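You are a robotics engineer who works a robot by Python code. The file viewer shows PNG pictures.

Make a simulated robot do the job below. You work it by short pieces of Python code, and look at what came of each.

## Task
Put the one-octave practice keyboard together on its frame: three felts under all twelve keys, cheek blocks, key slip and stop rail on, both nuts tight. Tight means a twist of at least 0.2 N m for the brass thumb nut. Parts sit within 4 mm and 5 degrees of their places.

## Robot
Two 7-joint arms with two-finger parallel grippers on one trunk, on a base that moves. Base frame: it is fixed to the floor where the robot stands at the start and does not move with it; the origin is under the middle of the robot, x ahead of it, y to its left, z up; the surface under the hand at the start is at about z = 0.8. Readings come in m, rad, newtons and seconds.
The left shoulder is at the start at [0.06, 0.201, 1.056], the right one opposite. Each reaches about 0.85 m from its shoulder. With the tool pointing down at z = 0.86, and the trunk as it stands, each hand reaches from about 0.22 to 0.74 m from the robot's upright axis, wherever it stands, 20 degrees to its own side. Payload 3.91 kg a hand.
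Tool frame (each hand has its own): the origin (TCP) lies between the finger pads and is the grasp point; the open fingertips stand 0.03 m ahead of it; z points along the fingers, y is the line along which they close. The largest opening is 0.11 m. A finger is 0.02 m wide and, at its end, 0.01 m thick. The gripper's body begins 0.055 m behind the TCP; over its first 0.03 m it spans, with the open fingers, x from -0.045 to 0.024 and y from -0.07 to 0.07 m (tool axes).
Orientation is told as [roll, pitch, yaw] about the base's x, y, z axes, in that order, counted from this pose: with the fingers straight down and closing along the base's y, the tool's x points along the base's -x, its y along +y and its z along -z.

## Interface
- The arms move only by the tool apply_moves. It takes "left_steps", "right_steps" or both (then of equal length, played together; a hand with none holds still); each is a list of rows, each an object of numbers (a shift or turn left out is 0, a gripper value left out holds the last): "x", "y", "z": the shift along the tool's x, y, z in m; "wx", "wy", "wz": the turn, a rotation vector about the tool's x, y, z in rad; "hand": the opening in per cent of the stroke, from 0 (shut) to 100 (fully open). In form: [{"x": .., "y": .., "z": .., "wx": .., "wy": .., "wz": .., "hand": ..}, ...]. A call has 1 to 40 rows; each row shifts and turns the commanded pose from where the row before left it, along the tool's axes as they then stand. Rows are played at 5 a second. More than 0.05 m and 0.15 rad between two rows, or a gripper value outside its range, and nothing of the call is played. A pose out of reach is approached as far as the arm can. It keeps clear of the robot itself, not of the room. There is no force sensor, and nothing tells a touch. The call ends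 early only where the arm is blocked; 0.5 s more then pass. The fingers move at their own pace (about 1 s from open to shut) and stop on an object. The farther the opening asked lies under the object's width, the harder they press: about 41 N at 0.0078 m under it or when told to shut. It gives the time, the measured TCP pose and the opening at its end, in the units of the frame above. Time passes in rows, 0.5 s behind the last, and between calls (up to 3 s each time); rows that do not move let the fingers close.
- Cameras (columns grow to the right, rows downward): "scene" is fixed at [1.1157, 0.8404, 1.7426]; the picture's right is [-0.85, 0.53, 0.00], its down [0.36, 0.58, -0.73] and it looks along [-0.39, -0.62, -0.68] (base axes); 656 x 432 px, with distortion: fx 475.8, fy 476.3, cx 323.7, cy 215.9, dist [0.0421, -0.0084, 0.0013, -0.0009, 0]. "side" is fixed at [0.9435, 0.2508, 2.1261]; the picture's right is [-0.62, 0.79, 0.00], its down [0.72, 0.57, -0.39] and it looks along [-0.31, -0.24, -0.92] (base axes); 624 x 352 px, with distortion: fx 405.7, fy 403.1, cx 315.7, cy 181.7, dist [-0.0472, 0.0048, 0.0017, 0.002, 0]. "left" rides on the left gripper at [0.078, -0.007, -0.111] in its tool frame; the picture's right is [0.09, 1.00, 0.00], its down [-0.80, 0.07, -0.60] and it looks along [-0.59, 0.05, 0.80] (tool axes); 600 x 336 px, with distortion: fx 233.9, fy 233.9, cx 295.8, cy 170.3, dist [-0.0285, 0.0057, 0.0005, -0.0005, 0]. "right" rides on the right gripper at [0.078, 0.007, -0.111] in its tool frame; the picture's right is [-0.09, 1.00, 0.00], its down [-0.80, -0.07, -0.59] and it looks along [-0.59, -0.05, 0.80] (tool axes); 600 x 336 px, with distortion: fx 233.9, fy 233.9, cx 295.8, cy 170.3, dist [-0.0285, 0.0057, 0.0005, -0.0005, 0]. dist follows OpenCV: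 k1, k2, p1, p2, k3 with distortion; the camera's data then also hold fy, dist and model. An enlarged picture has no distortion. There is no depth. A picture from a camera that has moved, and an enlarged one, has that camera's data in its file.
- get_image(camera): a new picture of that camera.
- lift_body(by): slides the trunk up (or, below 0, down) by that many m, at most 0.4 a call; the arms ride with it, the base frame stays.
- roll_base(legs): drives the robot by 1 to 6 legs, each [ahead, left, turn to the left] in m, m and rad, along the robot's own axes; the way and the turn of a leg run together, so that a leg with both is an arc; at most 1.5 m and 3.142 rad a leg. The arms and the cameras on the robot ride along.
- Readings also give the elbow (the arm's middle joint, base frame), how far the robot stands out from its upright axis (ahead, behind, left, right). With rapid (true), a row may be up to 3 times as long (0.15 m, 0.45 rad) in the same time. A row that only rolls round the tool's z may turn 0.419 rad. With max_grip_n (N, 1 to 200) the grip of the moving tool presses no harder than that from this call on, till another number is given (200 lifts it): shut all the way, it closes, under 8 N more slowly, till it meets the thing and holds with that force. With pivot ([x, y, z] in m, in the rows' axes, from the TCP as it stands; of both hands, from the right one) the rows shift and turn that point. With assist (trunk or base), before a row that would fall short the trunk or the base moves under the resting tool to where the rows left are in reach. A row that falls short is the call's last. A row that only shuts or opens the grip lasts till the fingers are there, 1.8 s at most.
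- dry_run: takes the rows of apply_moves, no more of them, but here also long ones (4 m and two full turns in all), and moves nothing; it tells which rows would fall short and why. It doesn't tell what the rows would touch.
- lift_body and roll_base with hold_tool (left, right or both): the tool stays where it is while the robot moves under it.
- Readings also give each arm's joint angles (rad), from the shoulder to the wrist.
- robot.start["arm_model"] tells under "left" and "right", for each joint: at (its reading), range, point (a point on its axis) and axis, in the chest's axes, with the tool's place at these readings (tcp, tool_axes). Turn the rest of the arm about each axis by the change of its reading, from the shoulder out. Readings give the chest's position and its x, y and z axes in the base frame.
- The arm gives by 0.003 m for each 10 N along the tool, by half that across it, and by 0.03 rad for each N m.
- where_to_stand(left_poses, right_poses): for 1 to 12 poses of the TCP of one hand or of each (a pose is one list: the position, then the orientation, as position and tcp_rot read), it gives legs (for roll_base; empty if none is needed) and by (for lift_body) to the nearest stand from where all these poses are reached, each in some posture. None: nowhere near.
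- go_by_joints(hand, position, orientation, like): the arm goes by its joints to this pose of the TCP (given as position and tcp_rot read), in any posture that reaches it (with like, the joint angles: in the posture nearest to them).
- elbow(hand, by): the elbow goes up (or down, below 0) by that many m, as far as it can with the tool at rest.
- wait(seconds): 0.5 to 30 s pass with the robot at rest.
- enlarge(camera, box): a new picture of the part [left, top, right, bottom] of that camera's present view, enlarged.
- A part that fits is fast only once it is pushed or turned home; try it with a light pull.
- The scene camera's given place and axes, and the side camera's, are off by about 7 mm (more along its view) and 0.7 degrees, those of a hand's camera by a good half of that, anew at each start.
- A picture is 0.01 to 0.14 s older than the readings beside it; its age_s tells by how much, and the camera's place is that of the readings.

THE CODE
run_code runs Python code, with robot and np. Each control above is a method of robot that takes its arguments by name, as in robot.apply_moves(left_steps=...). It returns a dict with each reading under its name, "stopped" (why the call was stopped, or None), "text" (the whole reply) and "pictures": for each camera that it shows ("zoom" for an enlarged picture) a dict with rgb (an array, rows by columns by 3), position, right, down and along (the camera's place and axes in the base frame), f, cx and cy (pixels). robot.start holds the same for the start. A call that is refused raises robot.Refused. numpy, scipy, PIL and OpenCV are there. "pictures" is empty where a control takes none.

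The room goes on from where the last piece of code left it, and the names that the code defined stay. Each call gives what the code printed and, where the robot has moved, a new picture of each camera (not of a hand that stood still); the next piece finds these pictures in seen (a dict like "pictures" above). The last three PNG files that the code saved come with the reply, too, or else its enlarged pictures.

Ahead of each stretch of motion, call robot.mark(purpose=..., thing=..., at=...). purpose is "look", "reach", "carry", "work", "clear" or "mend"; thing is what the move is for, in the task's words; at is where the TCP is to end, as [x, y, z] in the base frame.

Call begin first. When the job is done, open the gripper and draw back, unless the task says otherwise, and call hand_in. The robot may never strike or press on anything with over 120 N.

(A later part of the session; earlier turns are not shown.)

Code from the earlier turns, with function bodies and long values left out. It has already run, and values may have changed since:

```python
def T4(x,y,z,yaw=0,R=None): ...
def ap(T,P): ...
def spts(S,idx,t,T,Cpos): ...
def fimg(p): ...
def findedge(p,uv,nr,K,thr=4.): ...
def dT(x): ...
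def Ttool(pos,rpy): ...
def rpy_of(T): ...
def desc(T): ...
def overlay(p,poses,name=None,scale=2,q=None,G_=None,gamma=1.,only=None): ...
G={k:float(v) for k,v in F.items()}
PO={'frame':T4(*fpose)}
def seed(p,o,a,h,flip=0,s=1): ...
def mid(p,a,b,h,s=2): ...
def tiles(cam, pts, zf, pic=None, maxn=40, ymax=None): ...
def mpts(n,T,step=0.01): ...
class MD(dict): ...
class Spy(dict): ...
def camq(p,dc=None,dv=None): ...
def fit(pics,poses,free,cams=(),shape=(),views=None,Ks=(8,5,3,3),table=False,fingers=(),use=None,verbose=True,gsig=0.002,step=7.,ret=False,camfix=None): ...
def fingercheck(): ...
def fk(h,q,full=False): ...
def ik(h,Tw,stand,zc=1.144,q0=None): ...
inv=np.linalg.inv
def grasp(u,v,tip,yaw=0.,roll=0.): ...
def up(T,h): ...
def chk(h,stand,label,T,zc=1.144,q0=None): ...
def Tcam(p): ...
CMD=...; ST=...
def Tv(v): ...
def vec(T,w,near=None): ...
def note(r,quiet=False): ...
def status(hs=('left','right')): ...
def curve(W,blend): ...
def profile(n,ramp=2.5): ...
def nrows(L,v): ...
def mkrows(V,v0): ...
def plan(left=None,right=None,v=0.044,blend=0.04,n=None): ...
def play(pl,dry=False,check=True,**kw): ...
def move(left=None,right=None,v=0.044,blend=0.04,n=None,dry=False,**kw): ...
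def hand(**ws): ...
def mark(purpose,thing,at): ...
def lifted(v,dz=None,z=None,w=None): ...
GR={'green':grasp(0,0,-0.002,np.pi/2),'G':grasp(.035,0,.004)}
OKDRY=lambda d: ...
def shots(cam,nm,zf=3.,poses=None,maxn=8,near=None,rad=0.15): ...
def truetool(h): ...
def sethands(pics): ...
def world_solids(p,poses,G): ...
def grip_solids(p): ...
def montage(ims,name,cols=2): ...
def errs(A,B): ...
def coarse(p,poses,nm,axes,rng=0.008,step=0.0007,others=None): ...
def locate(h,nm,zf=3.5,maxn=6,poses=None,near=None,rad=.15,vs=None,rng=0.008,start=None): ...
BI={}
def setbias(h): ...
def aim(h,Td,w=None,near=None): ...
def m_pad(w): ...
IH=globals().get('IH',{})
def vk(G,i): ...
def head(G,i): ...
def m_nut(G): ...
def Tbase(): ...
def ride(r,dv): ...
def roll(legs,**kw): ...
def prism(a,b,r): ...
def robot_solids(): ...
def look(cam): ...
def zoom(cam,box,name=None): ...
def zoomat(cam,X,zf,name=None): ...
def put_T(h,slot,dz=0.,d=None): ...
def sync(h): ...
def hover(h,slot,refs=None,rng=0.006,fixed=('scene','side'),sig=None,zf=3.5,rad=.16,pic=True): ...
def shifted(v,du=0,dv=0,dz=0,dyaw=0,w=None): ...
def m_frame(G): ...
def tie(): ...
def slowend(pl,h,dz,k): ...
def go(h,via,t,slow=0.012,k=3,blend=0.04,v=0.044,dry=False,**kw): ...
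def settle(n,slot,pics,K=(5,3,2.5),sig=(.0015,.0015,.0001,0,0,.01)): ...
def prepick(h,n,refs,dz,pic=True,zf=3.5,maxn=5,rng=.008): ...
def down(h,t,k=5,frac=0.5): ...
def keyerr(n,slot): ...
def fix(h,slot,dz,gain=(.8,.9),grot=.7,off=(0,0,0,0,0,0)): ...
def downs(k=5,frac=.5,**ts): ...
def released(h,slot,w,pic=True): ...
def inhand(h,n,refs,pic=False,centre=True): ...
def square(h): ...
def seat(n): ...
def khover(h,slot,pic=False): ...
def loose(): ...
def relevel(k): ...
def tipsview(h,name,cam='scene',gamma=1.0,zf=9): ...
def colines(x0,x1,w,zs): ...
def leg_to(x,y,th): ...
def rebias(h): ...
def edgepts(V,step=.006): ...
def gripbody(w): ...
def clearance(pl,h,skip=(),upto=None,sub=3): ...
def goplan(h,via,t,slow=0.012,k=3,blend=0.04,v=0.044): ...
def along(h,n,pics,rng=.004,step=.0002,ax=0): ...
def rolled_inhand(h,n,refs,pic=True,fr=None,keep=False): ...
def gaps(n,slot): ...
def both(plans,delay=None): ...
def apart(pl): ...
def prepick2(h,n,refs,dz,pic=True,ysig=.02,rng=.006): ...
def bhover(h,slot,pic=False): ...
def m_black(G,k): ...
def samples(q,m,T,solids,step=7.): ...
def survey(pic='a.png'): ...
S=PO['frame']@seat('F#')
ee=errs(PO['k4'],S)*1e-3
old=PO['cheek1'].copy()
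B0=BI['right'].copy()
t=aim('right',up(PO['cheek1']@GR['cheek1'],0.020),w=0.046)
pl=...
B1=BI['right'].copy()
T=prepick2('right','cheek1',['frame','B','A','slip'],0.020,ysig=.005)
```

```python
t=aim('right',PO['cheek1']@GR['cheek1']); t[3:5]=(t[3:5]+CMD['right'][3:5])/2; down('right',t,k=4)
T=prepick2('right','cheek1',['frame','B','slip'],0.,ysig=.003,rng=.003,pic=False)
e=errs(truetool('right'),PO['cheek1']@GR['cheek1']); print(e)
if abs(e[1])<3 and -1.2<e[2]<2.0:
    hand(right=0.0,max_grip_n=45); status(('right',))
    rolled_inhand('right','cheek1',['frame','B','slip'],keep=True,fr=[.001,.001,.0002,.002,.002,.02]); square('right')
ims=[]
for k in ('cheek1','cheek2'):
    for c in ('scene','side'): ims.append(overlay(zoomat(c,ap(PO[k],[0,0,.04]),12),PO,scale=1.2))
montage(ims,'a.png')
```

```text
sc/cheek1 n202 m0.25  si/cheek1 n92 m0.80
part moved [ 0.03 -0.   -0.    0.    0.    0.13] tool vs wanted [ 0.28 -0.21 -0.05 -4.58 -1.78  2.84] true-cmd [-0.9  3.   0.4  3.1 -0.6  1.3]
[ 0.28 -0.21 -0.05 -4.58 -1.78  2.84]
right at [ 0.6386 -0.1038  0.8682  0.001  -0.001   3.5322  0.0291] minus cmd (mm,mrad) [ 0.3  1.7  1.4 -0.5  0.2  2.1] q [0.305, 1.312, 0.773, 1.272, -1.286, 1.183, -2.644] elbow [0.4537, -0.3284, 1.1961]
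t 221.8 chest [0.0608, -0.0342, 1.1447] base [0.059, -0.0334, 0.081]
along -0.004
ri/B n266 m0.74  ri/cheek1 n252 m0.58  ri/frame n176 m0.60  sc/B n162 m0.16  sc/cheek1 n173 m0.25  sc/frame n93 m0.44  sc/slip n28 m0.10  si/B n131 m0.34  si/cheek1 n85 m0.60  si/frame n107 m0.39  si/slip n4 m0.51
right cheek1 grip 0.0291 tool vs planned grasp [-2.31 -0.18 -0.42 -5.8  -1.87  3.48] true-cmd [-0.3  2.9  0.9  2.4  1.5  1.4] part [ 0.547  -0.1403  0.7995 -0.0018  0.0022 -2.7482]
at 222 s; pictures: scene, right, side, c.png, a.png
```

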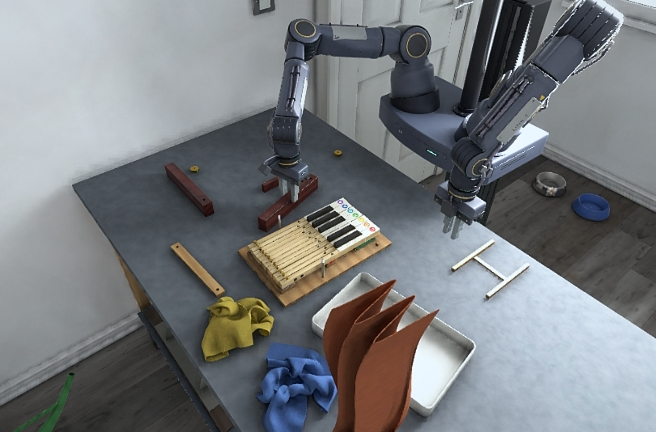

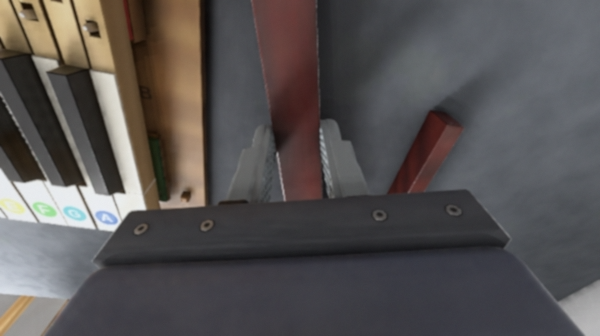

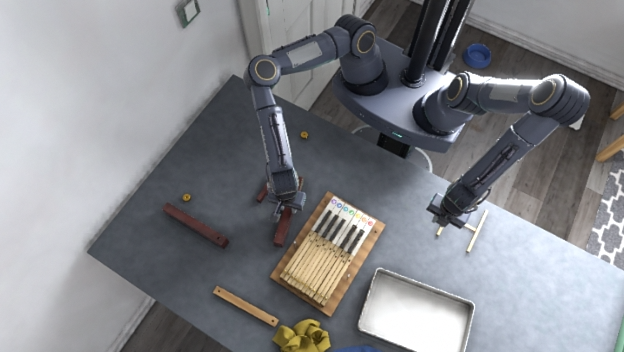

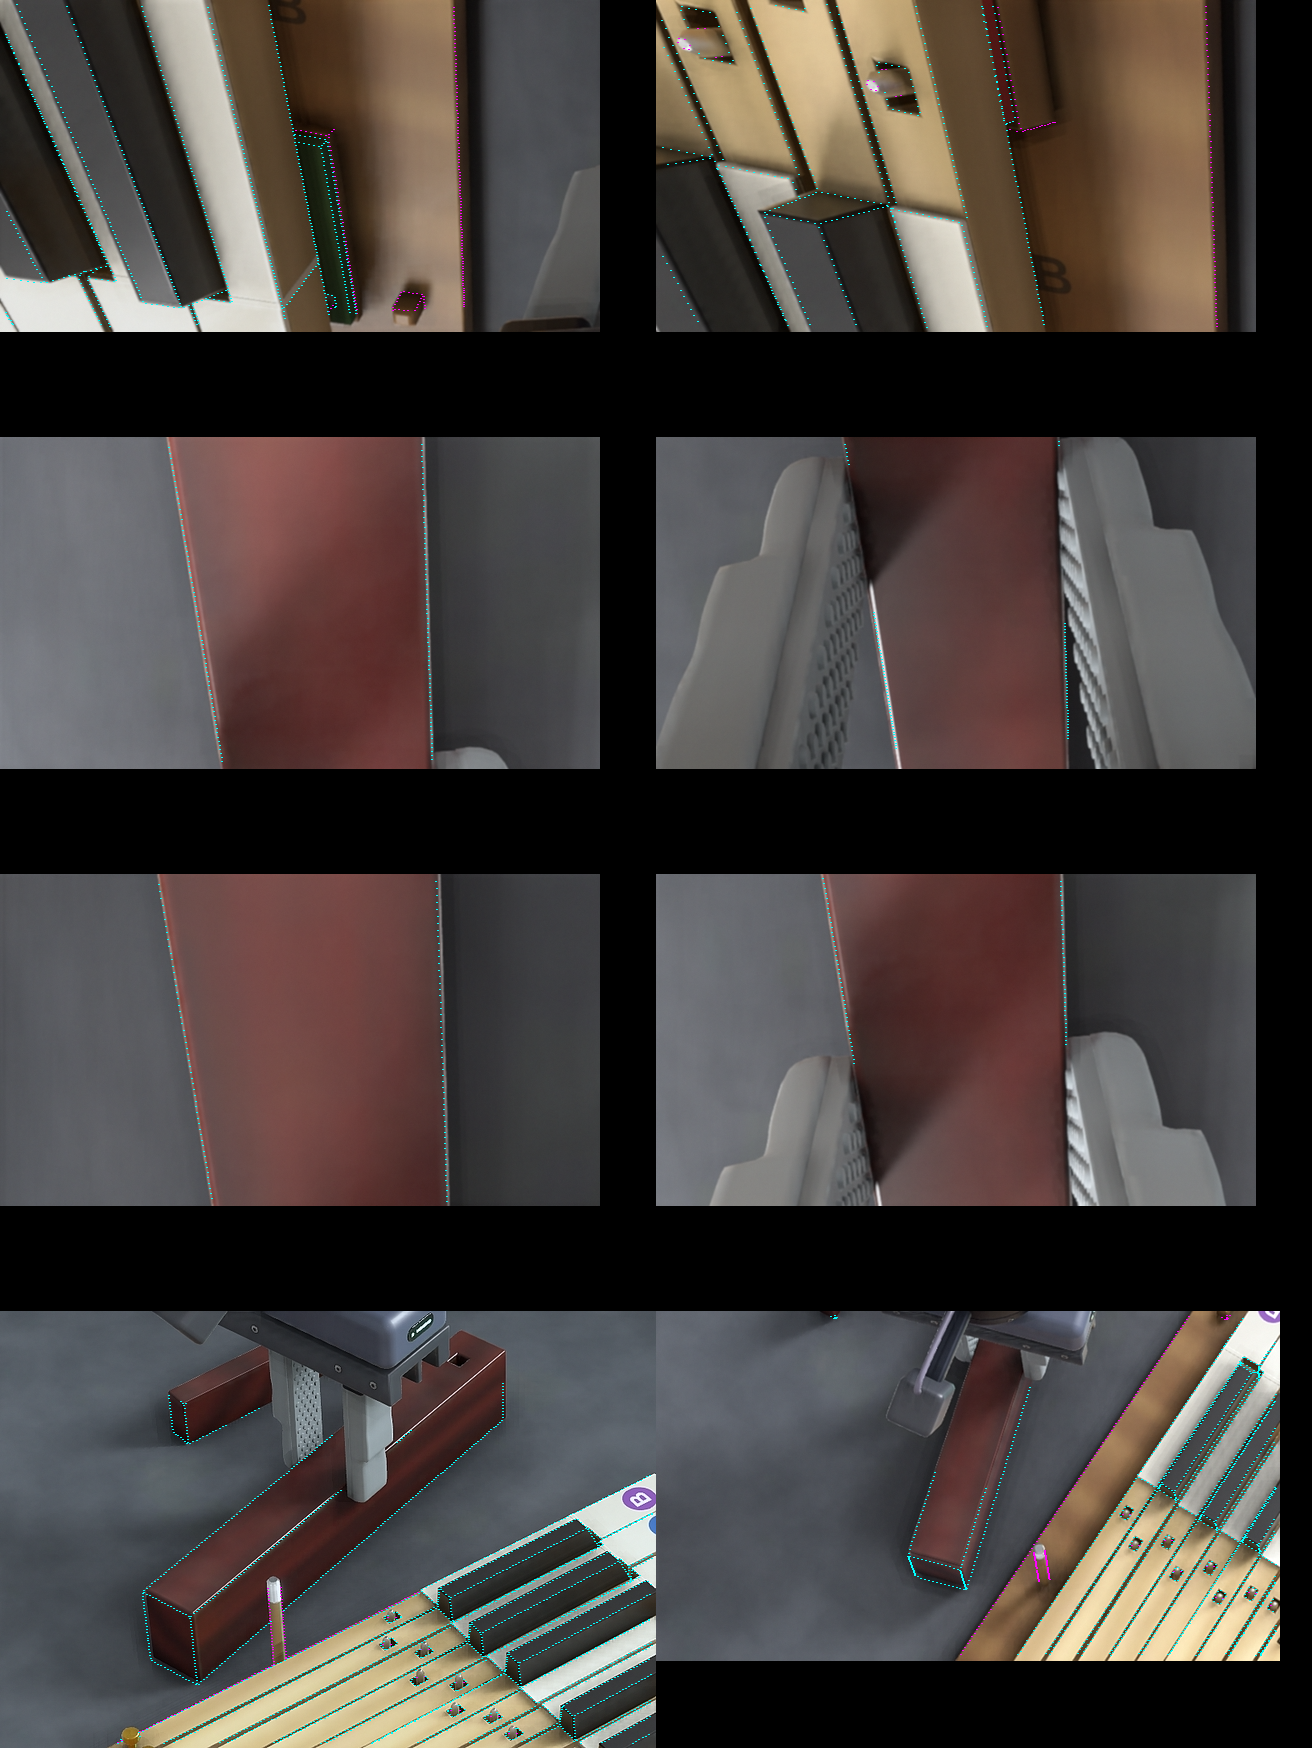

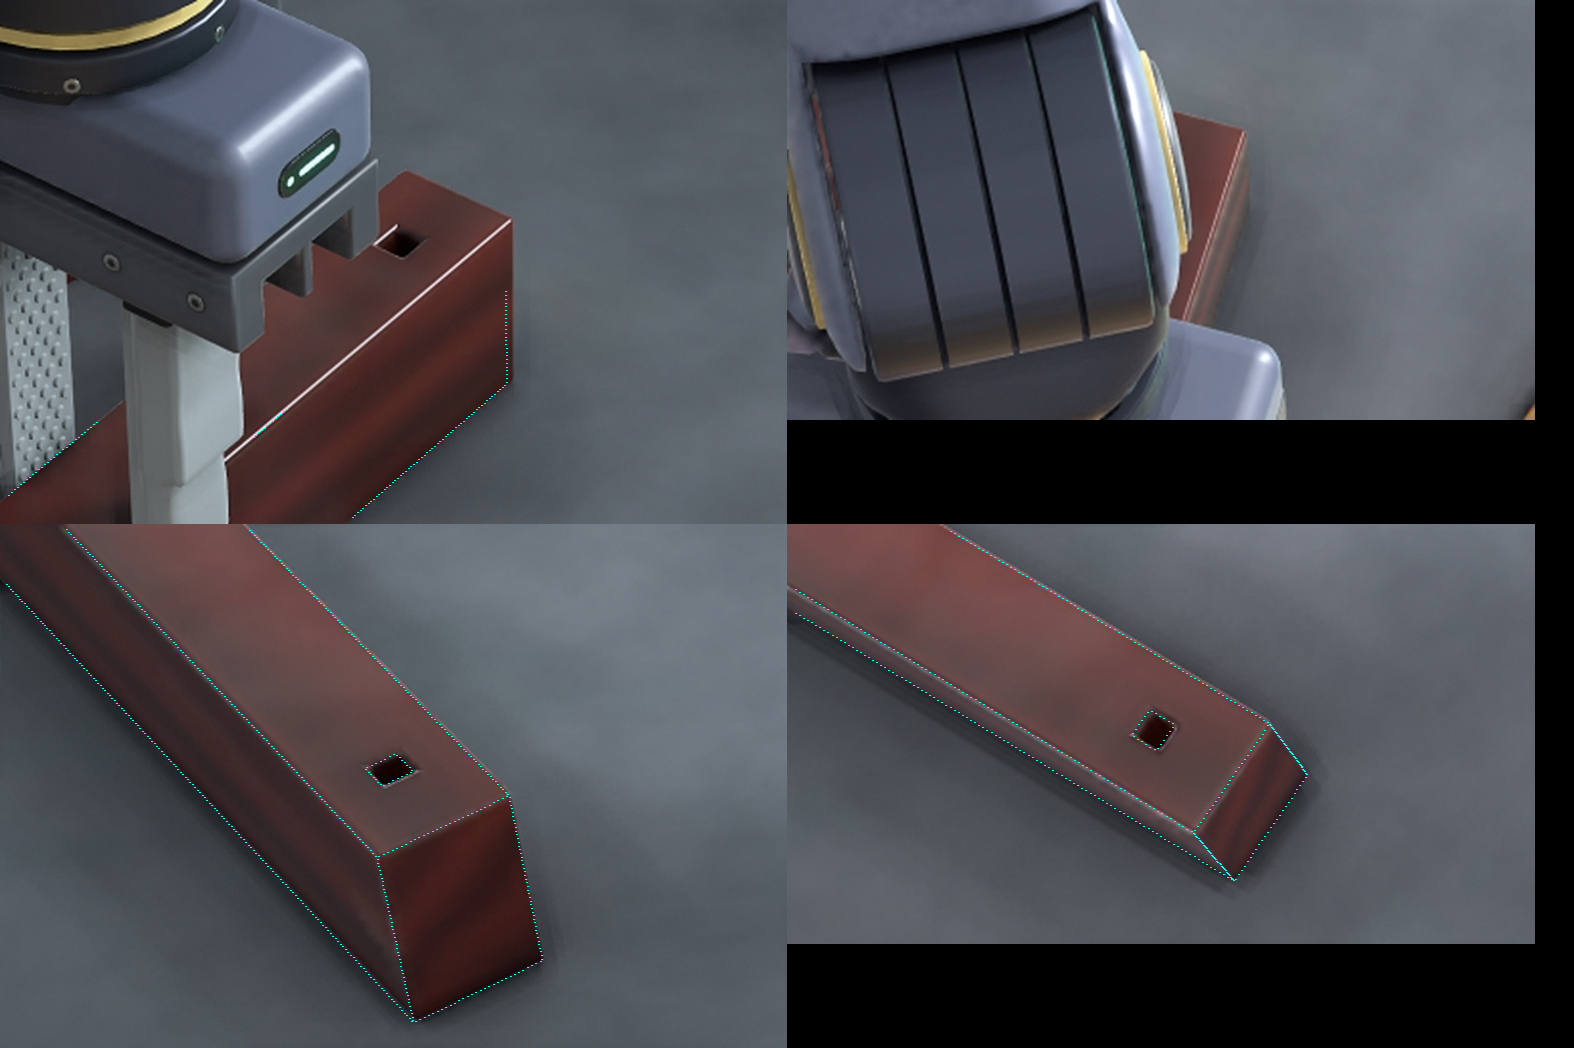

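```python
src=open('lib21.py').read().replace("d=g[tot.argmax()];","d=g[tot.argmax()] if tot.max()>0 else 0.;"); open('lib21.py','w').write(src); exec(src)
PO['cheek1']=PO['cheek1']@T4(0.0028,0,0)
rolled_inhand('right','cheek1',['frame','B','slip'],keep=True,fr=[.001,.001,.0002,.002,.002,.02]); square('right')
n_,D_=IH['right']; print(desc(inv(D_)))
BI['right']=np.array([-1.8,2.0,0.3,1,2,1])*1e-3
t=aim('right',put_T('right','cheekR',0.077),near=0.1); print(t)
pl=goplan('right',[lifted(CMD['right'],z=0.975),lifted(t,z=0.975)],t,blend=[.03,.012],slow=.008,k=2,v=.046)
clearance(pl,'right'); d=play(pl,dry=True)
```

```text
along 0.0
ri/B n262 m0.73  ri/cheek1 n248 m0.61  ri/frame n172 m0.55  sc/B n160 m0.07  sc/cheek1 n201 m0.14  sc/frame n93 m0.54  sc/slip n28 m0.09  si/B n131 m0.34  si/cheek1 n91 m0.56  si/frame n107 m0.39  si/slip n4 m0.48
right cheek1 grip 0.0291 tool vs planned grasp [ 0.19 -0.22 -0.49 -6.88 -2.63  3.55] true-cmd [-0.3  2.9  1.   2.4  1.5  1.6] part [ 0.5448 -0.1413  0.7994 -0.003   0.0029 -2.748 ]
[-0.1012 -0.      0.068   3.1416  0.0026  3.138 ]
[ 0.6213 -0.0189  0.9554 -0.001  -0.0046  0.0906  0.    ]
31 rows; gaps: part-table -0.9 @0.0; part-frame 10.8 @31.0; part-k5 26.8 @31.0
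31 rows; every row is in reach
at 222 s; pictures: scene, side, c.png
```

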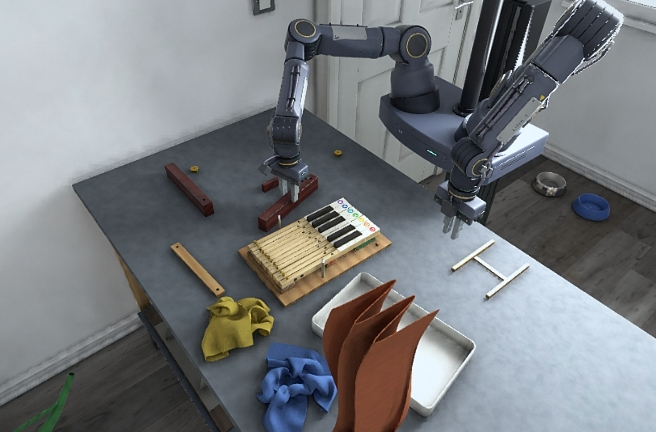

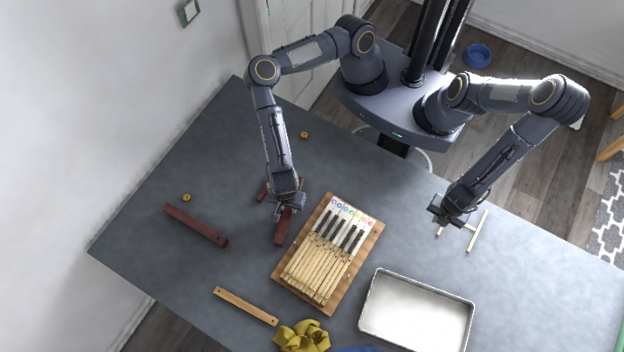

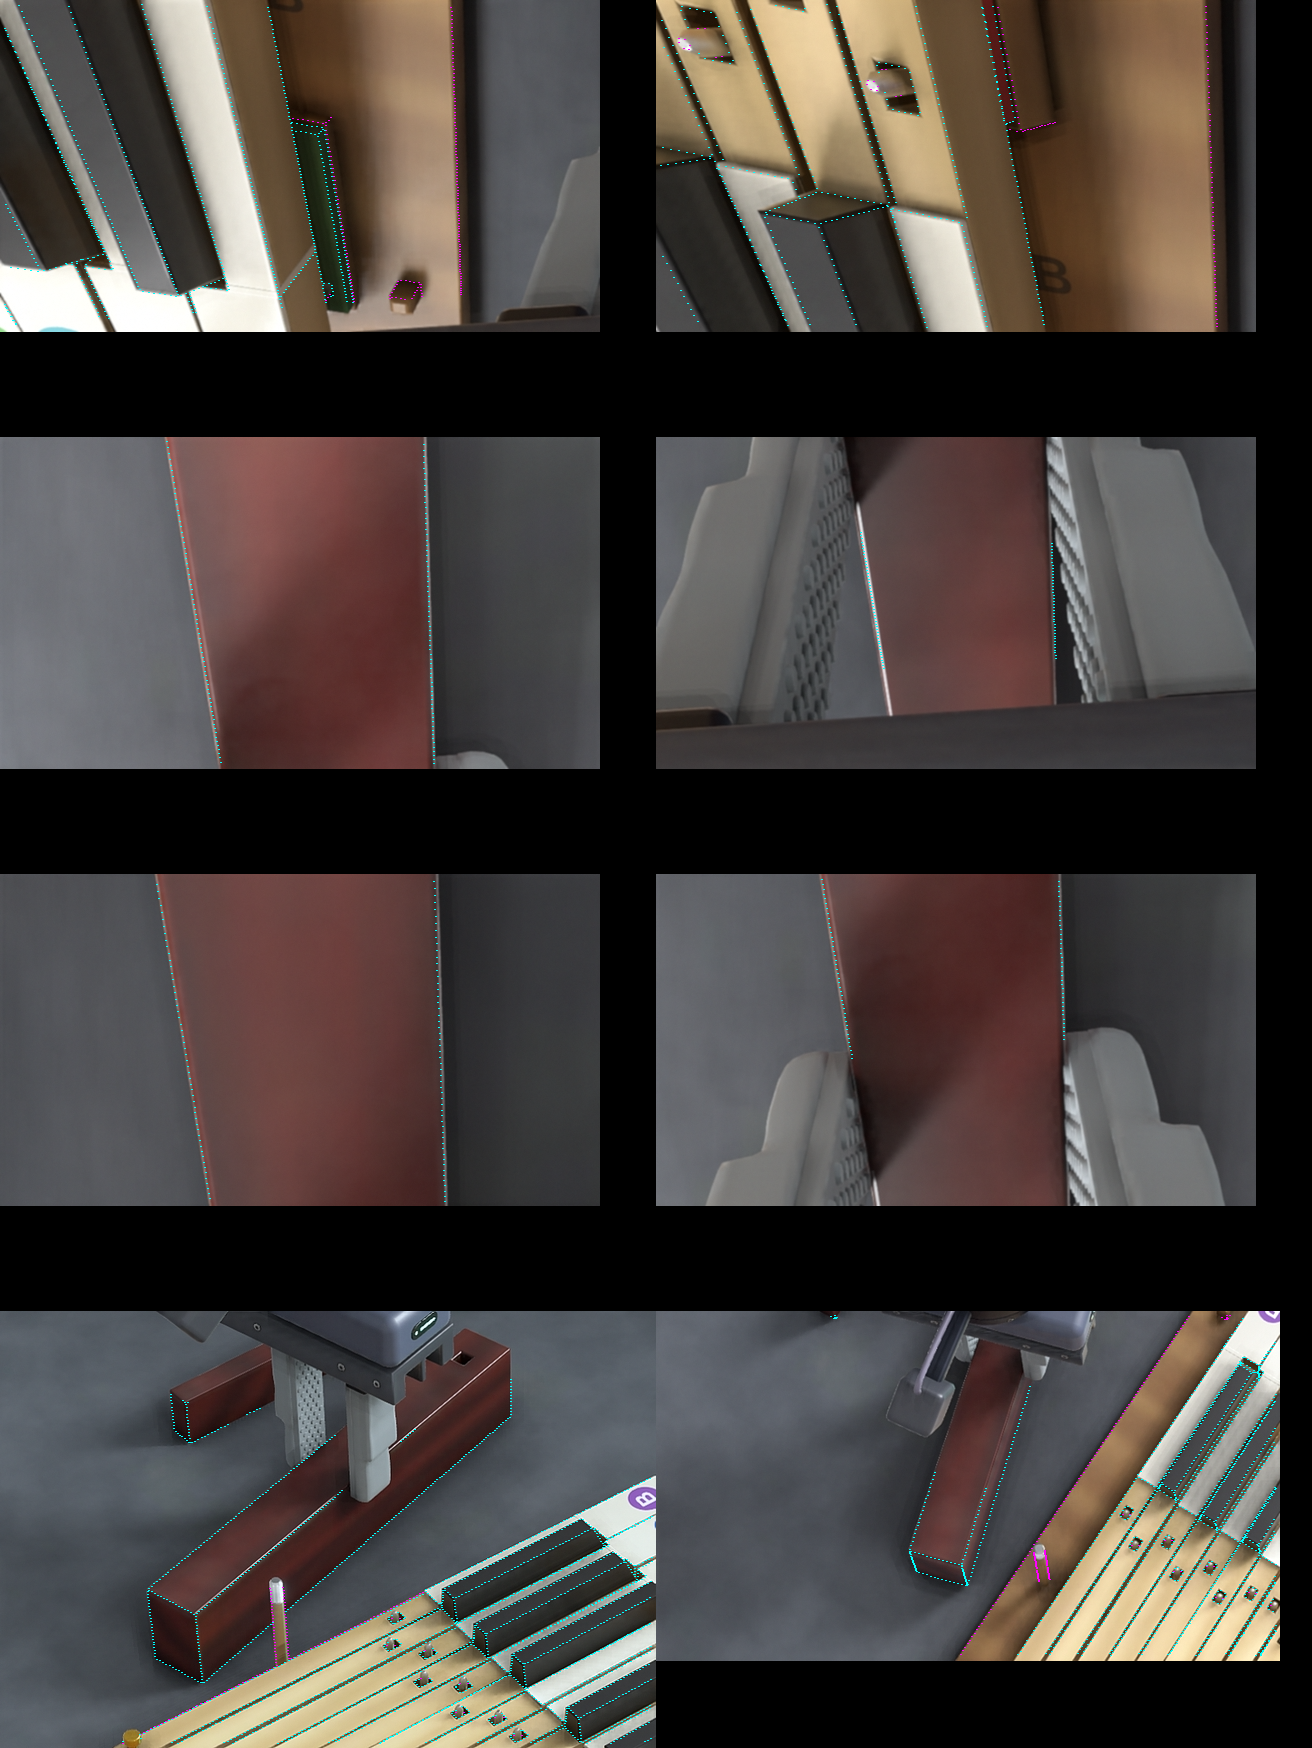

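```python
src='''
def cheekerr(n,slot):
    S=PO['frame']@seat(slot); e=errs(PO[n],S); uf=G['cu']-G['su']; D=inv(S)@PO[n]
    f=(ap(D,[uf,0,0])-[uf,0,0])*1000; tp=(ap(D,[0,0,G['chh']])-[0,0,G['chh']])*1000
    print(n,'hole bottom',e[:3],'hole top',np.round(tp[:2],2),'front peg',np.round(f,2),'rot',e[3:]); return e,f
def chover(h,slot,pic=False):
    square(h); r=hover(h,slot,sig=[.0007,.0003,.0005,.004,.006,.004],pic=pic,rad=.22); return cheekerr(IH[h][0],slot)
'''
open('lib25.py','w').write(src); exec(src)
mark('carry','cheek block',aim('right',put_T('right','cheekR',0)))
play(pl); status(('right',))
e,f=chover('right','cheekR',pic=True)
```

```text
right at [ 0.6228 -0.0156  0.9561  0.001   0.001   0.098   0.0291] minus cmd (mm,mrad) [1.5 3.3 0.7 2.  5.6 7.4] q [-0.115, 1.098, 0.38, 1.243, -0.768, 1.101, 0.747] elbow [0.4338, -0.2274, 1.3032]
t 228.3 chest [0.0611, -0.0337, 1.1452] base [0.059, -0.0334, 0.081]
from grip   [ 0.68  1.5  76.77 -2.18  2.18  5.59]
fixed cams  [ 1.04  1.35 77.52 -1.88 -0.99  5.16]
ri/A n370 m0.38  ri/B n172 m0.43  ri/C n193 m0.14  ri/D n223 m0.13  ri/E n320 m0.10  ri/F n231 m0.23  ri/G n217 m0.32  ri/cheek1 n330 m0.68  ri/frame n169 m0.16  ri/k1 n401 m0.60  ri/k2 n426 m0.45  ri/k3 n329 m0.33  ri/k4 n393 m0.38  ri/k5 n519 m0.92  sc/A n104 m0.48  sc/B n125 m0.16  sc/D n14 m0.29  sc/E n41 m0.14  sc/F n74 m0.30  sc/G n75 m0.63  sc/cheek1 n272 m0.36  sc/frame n59 m0.32  sc/k2 n31 m0.53  sc/k3 n107 m0.91  sc/k4 n82 m0.80  sc/k5 n139 m0.40  si/A n110 m0.27  si/B n97 m0.17  si/C n19 m0.27  si/D n74 m0.26  si/E n134 m0.16  si/F n185 m0.34  si/G n158 m0.36  si/cheek1 n125 m0.28  si/frame n72 m0.16  si/k1 n63 m0.83  si/k2 n141 m0.54  si/k3 n138 m0.36  si/k4 n164 m0.96  si/k5 n107 m0.32
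joint       [ 1.05  1.29 77.49 -0.57  1.63  3.83] sd [0.09 0.12 0.15 2.47 1.15 0.55]
slip in grip [ 0.46 -0.2   0.69  1.24  0.49 -1.89]
true-cmd [-1.2  3.1  0.2 -0.8  3.1  6.7] tool in part [-0.1017  0.0001  0.0673 -3.1404  0.0031  3.1399]
cheek1 hole bottom [ 1.05  1.29 77.49] hole top [1.12 1.32] front peg [ 1.05  0.57 77.8 ] rot [-0.57  1.63  3.83]
at 228 s; pictures: scene, right, side, a.png, b.png
```

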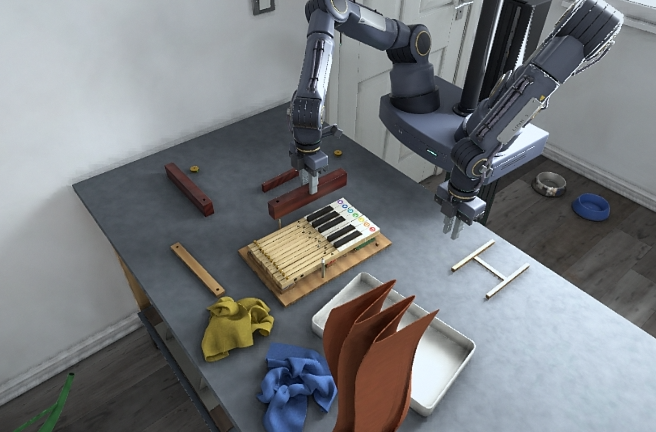

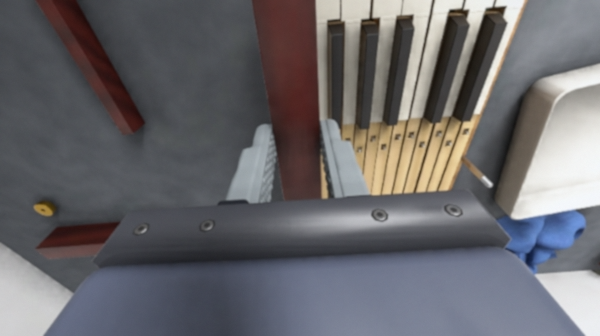

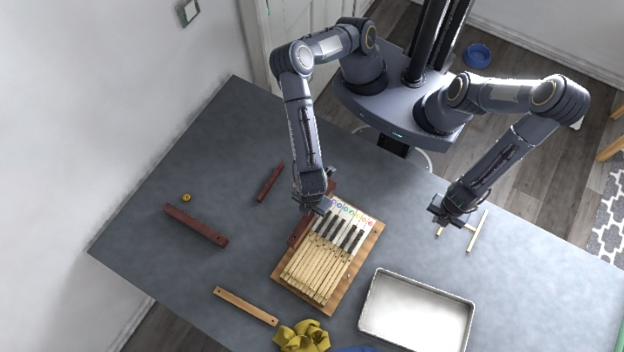

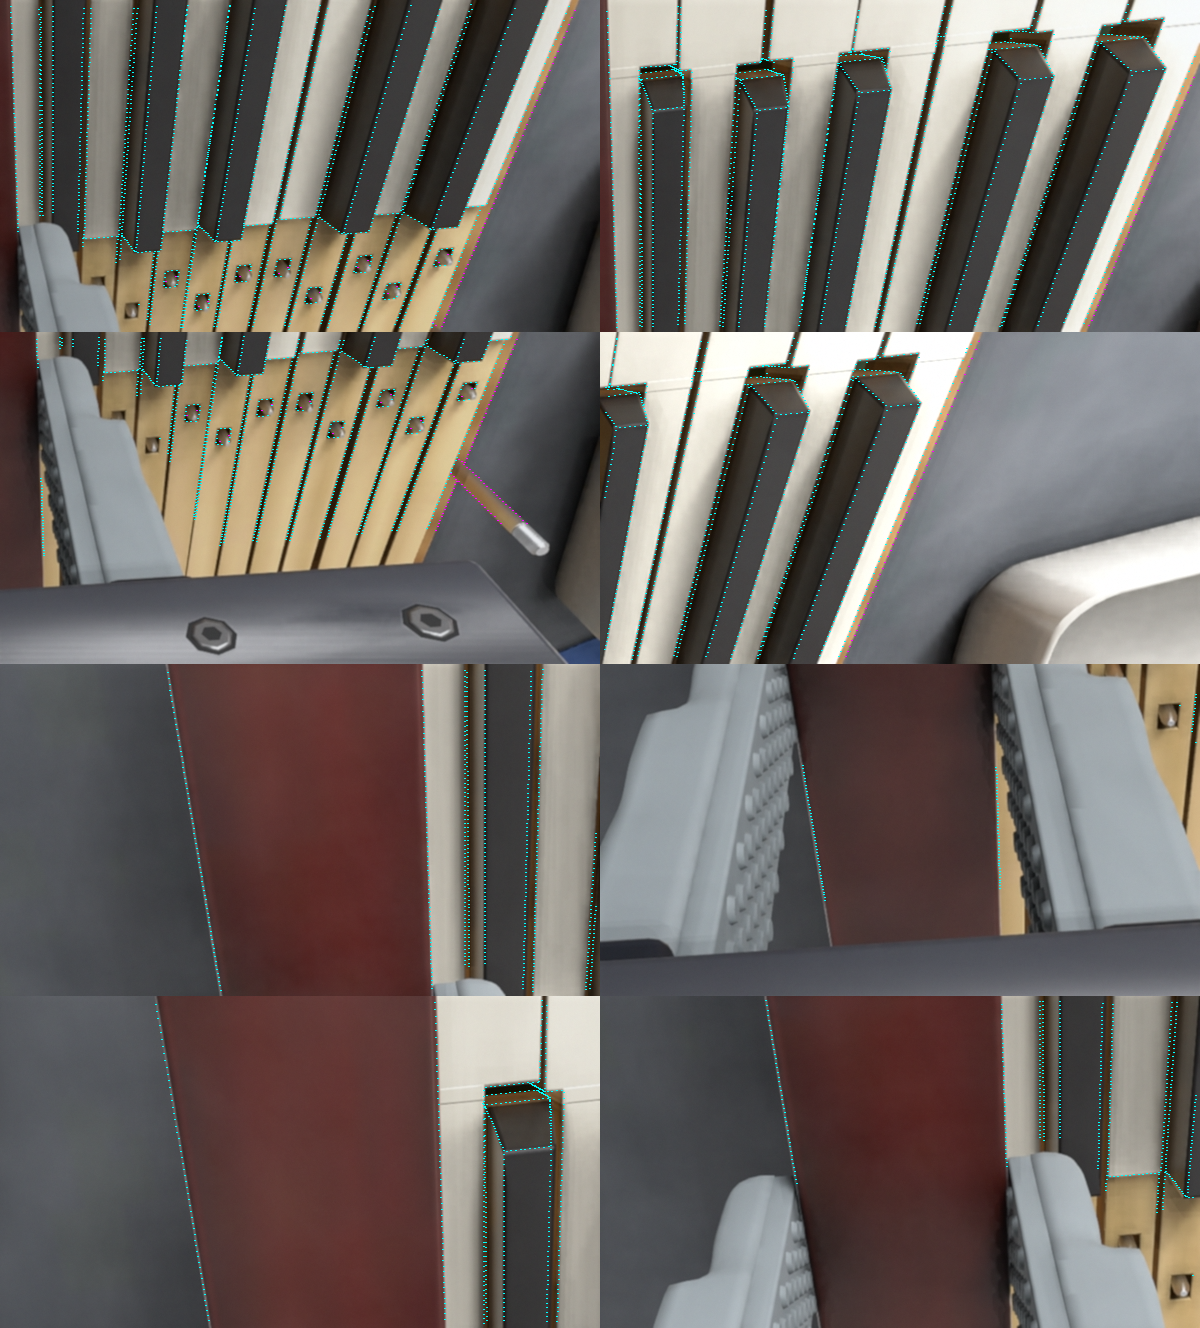

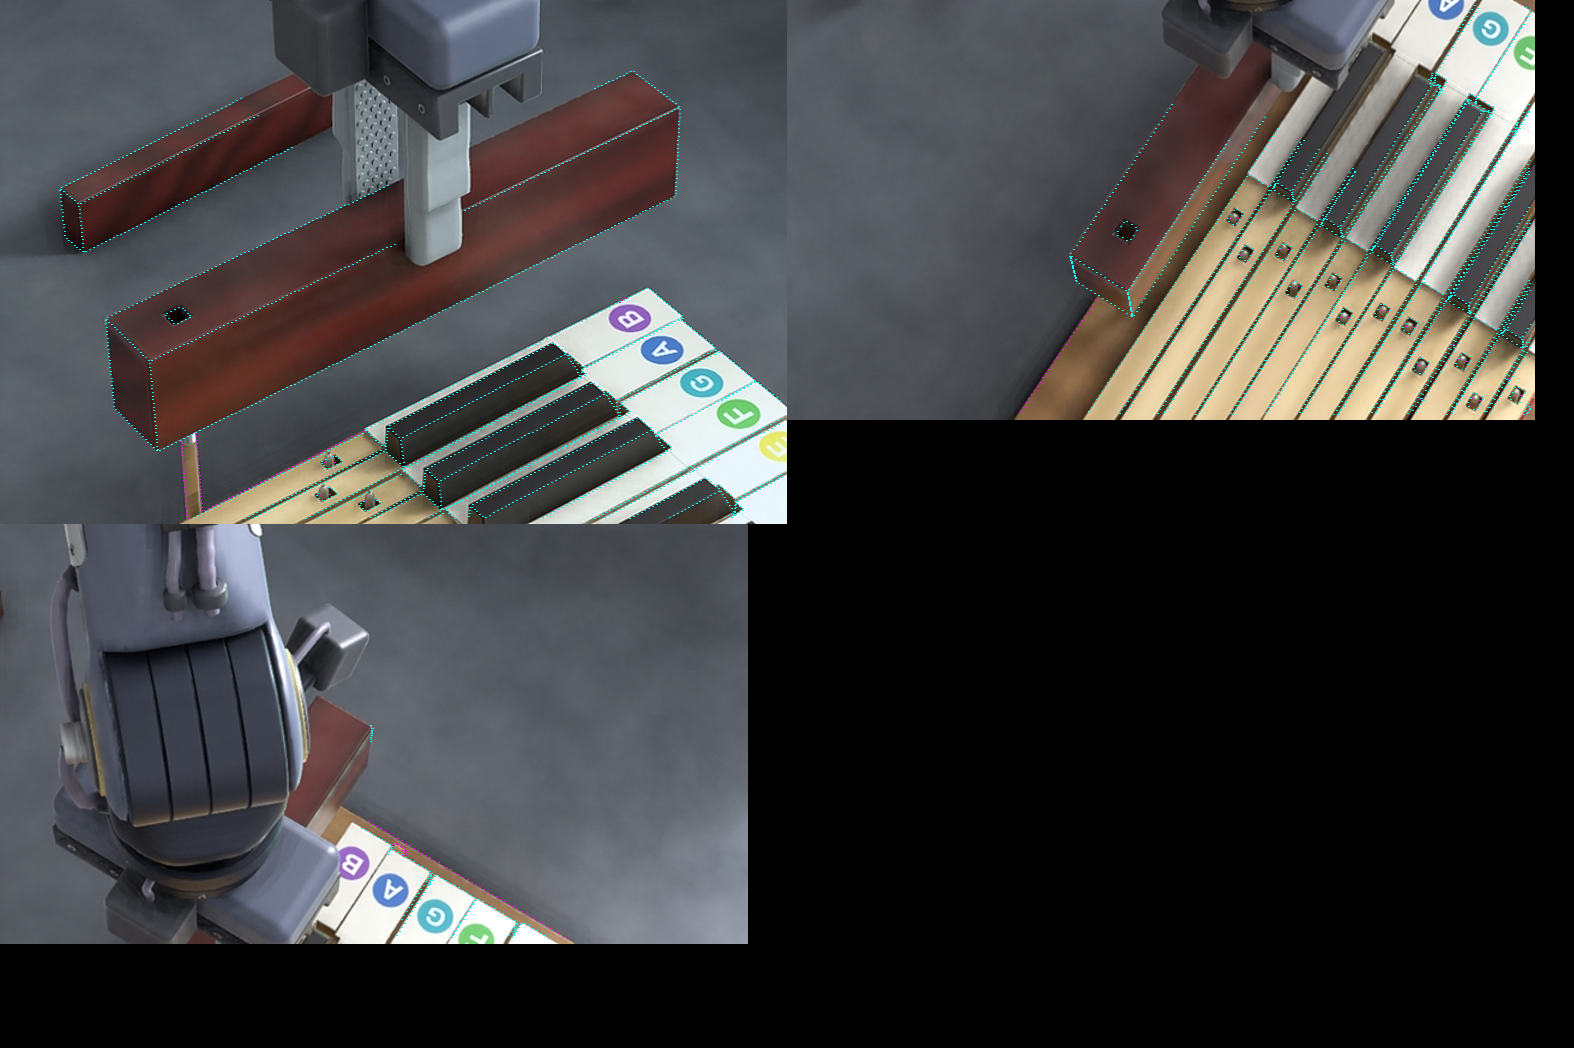

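```python
t=shifted(CMD['right'],du=-0.0004,dv=-0.0005,dz=-0.0068,dyaw=-0.001); down('right',t,k=3,frac=.5)
e,f=chover('right','cheekR')
```

```text
from grip   [ 0.76  1.12 71.8  -2.34  1.69  3.84]
fixed cams  [ 0.78  1.05 71.79 -2.97 -1.54  4.38]
ri/A n299 m0.36  ri/B n159 m0.57  ri/C n190 m0.13  ri/D n219 m0.14  ri/E n320 m0.11  ri/F n232 m0.25  ri/G n193 m0.41  ri/cheek1 n319 m0.85  ri/frame n161 m0.20  ri/k1 n402 m0.66  ri/k2 n429 m0.46  ri/k3 n254 m0.41  ri/k4 n413 m0.38  ri/k5 n488 m0.89  sc/A n108 m0.46  sc/B n129 m0.15  sc/D n16 m0.22  sc/E n43 m0.15  sc/F n78 m0.29  sc/G n80 m0.69  sc/cheek1 n271 m0.31  sc/frame n55 m0.39  sc/k1 n3 m0.45  sc/k2 n37 m0.54  sc/k3 n113 m0.89  sc/k4 n85 m0.83  sc/k5 n144 m0.38  si/A n108 m0.24  si/B n99 m0.30  si/C n26 m0.31  si/D n78 m0.31  si/E n143 m0.17  si/F n194 m0.35  si/G n160 m0.41  si/cheek1 n133 m0.21  si/frame n74 m0.14  si/k1 n73 m0.76  si/k2 n148 m0.62  si/k3 n139 m0.43  si/k4 n164 m0.95  si/k5 n105 m0.33  si/red n6 m0.51
joint       [ 0.77  0.97 71.68 -2.82  0.65  3.23] sd [0.09 0.11 0.15 2.44 1.12 0.54]
slip in grip [ 0.04 -0.15 -0.18 -0.67 -0.65 -1.03]
true-cmd [-1.2  3.5  1.4 -1.2  2.8  8.2] tool in part [-0.1017  0.      0.0675  3.1409  0.0025  3.141 ]
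cheek1 hole bottom [ 0.77  0.97 71.68] hole top [0.8 1.1] front peg [ 0.77  0.36 71.8 ] rot [-2.82  0.65  3.23]
at 229 s; pictures: scene, right, side, 2050_zoom.png, 2052_zoom.png, 2053_zoom.png
```

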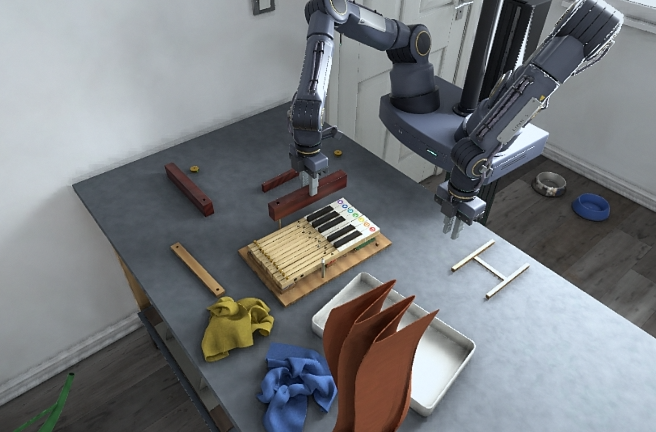

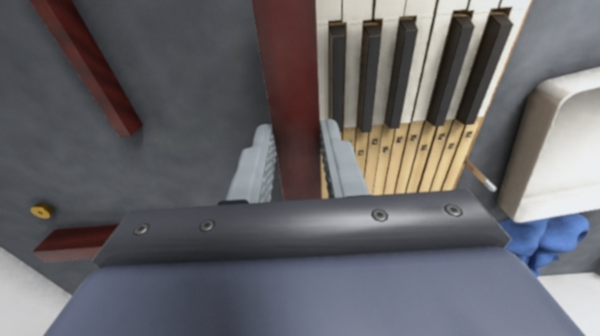

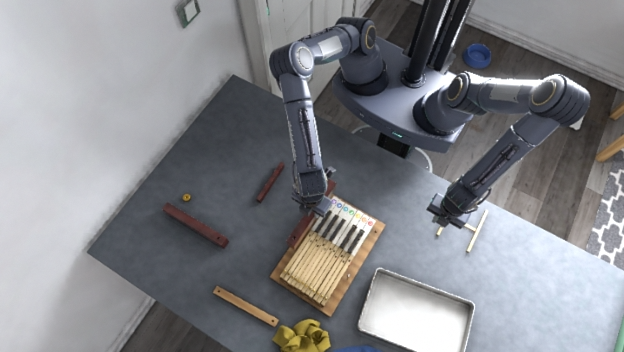

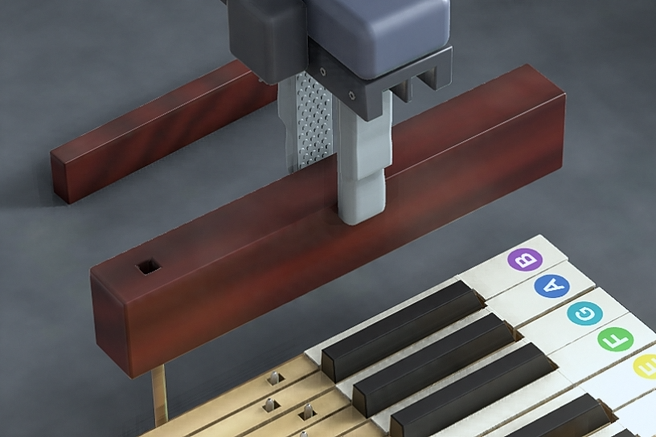

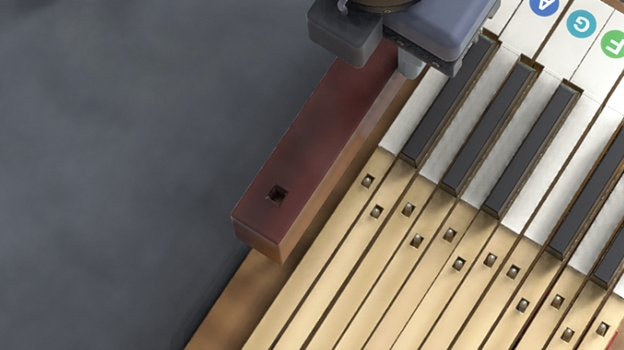

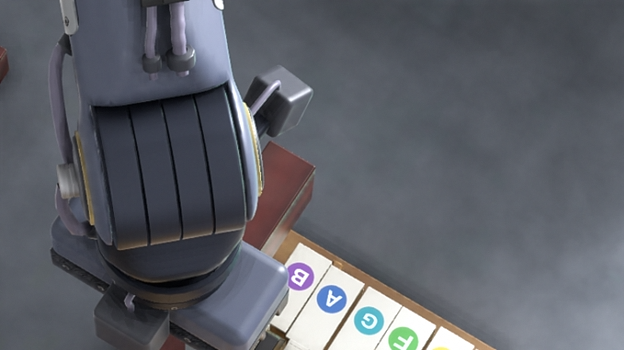

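```python
a=shifted(CMD['right'],du=-0.0004,dv=-0.0005,dz=-0.0008,dyaw=-0.0007)
play({'right':np.array([a,lifted(a,-0.002),lifted(a,-0.0045),lifted(a,-0.007)])})
e,f=chover('right','cheekR')
```

```text
from grip   [ 0.62  0.38 64.01 -0.19  2.67  3.64]
fixed cams  [ 0.53  0.44 64.3  -1.94  0.61  4.19]
ri/A n280 m0.35  ri/B n141 m0.59  ri/C n185 m0.18  ri/D n219 m0.12  ri/E n318 m0.11  ri/F n231 m0.26  ri/G n203 m0.47  ri/cheek1 n266 m0.21  ri/frame n152 m0.53  ri/k1 n394 m0.61  ri/k2 n421 m0.48  ri/k3 n261 m0.40  ri/k4 n433 m0.38  ri/k5 n483 m0.92  sc/A n116 m0.42  sc/B n138 m0.12  sc/D n24 m0.20  sc/E n47 m0.15  sc/F n85 m0.26  sc/G n88 m0.74  sc/cheek1 n267 m0.23  sc/frame n57 m0.46  sc/k1 n13 m0.34  sc/k2 n49 m0.60  sc/k3 n127 m0.87  sc/k4 n97 m0.75  sc/k5 n153 m0.32  si/A n106 m0.27  si/B n99 m0.23  si/C n25 m0.27  si/D n80 m0.17  si/E n148 m0.18  si/F n198 m0.31  si/G n154 m0.44  si/cheek1 n130 m0.24  si/frame n76 m0.40  si/k1 n71 m0.69  si/k2 n147 m0.57  si/k3 n139 m0.41  si/k4 n168 m0.85  si/k5 n102 m0.31  si/red n7 m0.49
joint       [ 0.42  0.3  64.05 -1.43  1.13  3.53] sd [0.09 0.11 0.15 2.4  1.1  0.5 ]
slip in grip [-0.19 -0.06 -0.18 -0.42 -2.51 -0.94]
true-cmd [-0.7  3.2  2.  -0.   5.8 10.1] tool in part [-0.1013 -0.      0.068   3.1412 -0.     -3.1413]
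cheek1 hole bottom [ 0.42  0.3  64.05] hole top [0.47 0.36] front peg [ 0.42 -0.37 64.26] rot [-1.43  1.13  3.53]
at 231 s; pictures: scene, right, side, 2067_zoom.png, 2069_zoom.png, 2070_zoom.png
```

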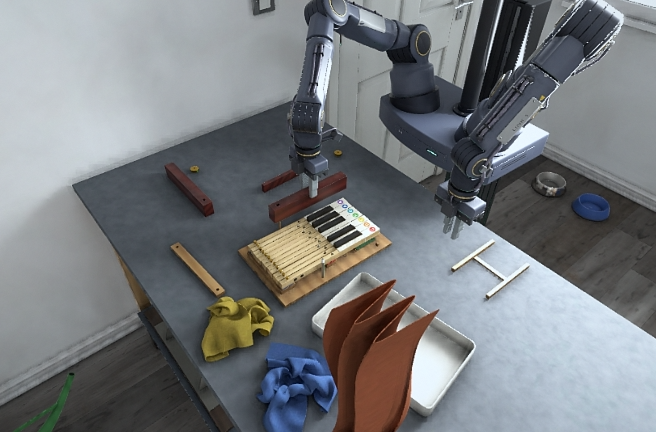

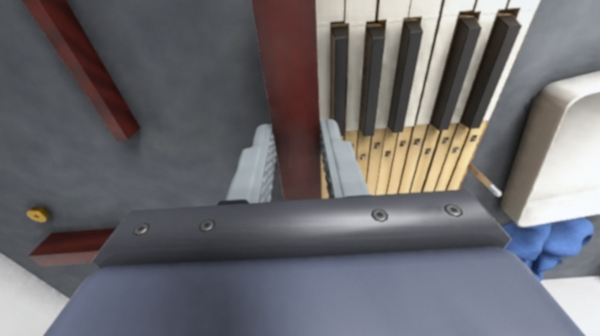

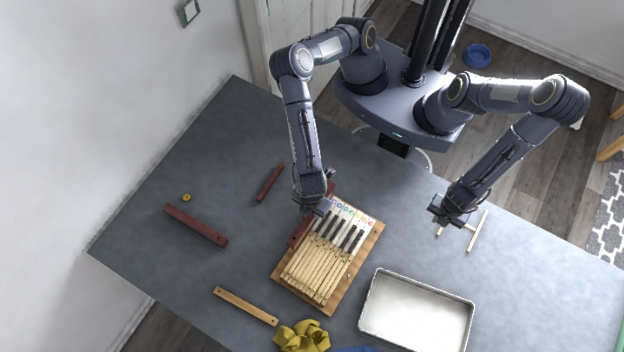

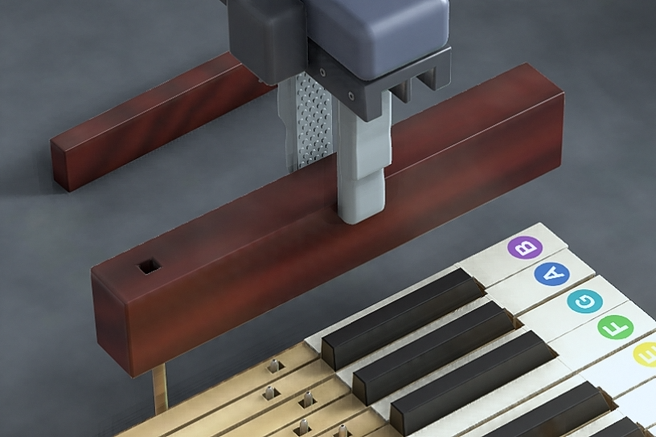

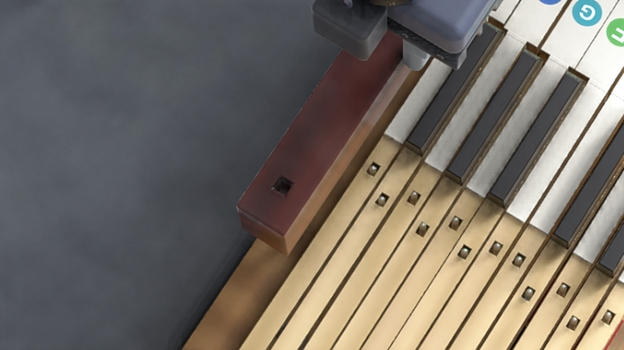

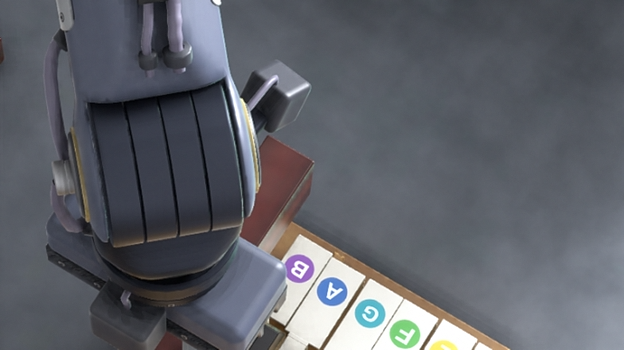

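```python
t=shifted(CMD['right'],du=0.0,dv=0.0,dz=-0.052); move(right=[t],n=10)
e,f=chover('right','cheekR',pic=True)
```

```text
from grip   [-2.38  0.39 25.91 -6.04  0.67 -1.75]
fixed cams  [-1.64  0.4  25.88 -6.16 -0.5  -1.67]
ri/A n324 m0.50  ri/B n163 m0.33  ri/C n98 m0.20  ri/D n180 m0.21  ri/E n314 m0.18  ri/F n227 m0.35  ri/G n274 m0.45  ri/cheek1 n238 m0.98  ri/frame n31 m0.28  ri/k1 n278 m0.41  ri/k2 n403 m0.59  ri/k3 n459 m0.60  ri/k4 n568 m0.49  ri/k5 n524 m0.96  sc/A n152 m0.48  sc/B n173 m0.21  sc/C n26 m0.75  sc/D n44 m0.08  sc/E n81 m0.22  sc/F n133 m0.20  sc/G n130 m0.62  sc/cheek1 n27 m1.04  sc/frame n35 m0.54  sc/k1 n64 m0.29  sc/k2 n105 m0.63  sc/k3 n165 m0.64  sc/k4 n121 m0.63  sc/k5 n187 m0.37  si/A n104 m0.32  si/B n100 m0.12  si/C n31 m0.36  si/D n96 m0.25  si/E n162 m0.19  si/F n211 m0.39  si/G n129 m0.50  si/cheek1 n30 m1.25  si/frame n88 m0.25  si/k1 n78 m0.81  si/k2 n153 m0.55  si/k3 n95 m0.41  si/k4 n172 m0.81  si/k5 n100 m0.38  si/red n13 m0.50
joint       [-0.95  0.7  25.8  -8.61  1.05  1.92] sd [0.2  0.17 0.31 3.38 2.46 0.83]
slip in grip [ 1.51  0.36 -0.16 -3.19  0.4   3.5 ]
true-cmd [-3.7  3.7 15.9 -4.4  5.3  5. ] tool in part [-0.1029 -0.0002  0.0681  3.1384  0.0004  3.1384]
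cheek1 hole bottom [-0.95  0.7  25.8 ] hole top [-0.9   1.08] front peg [-0.95  0.34 25.99] rot [-8.61  1.05  1.92]
at 233 s; pictures: scene, right, side, a.png, b.png
```

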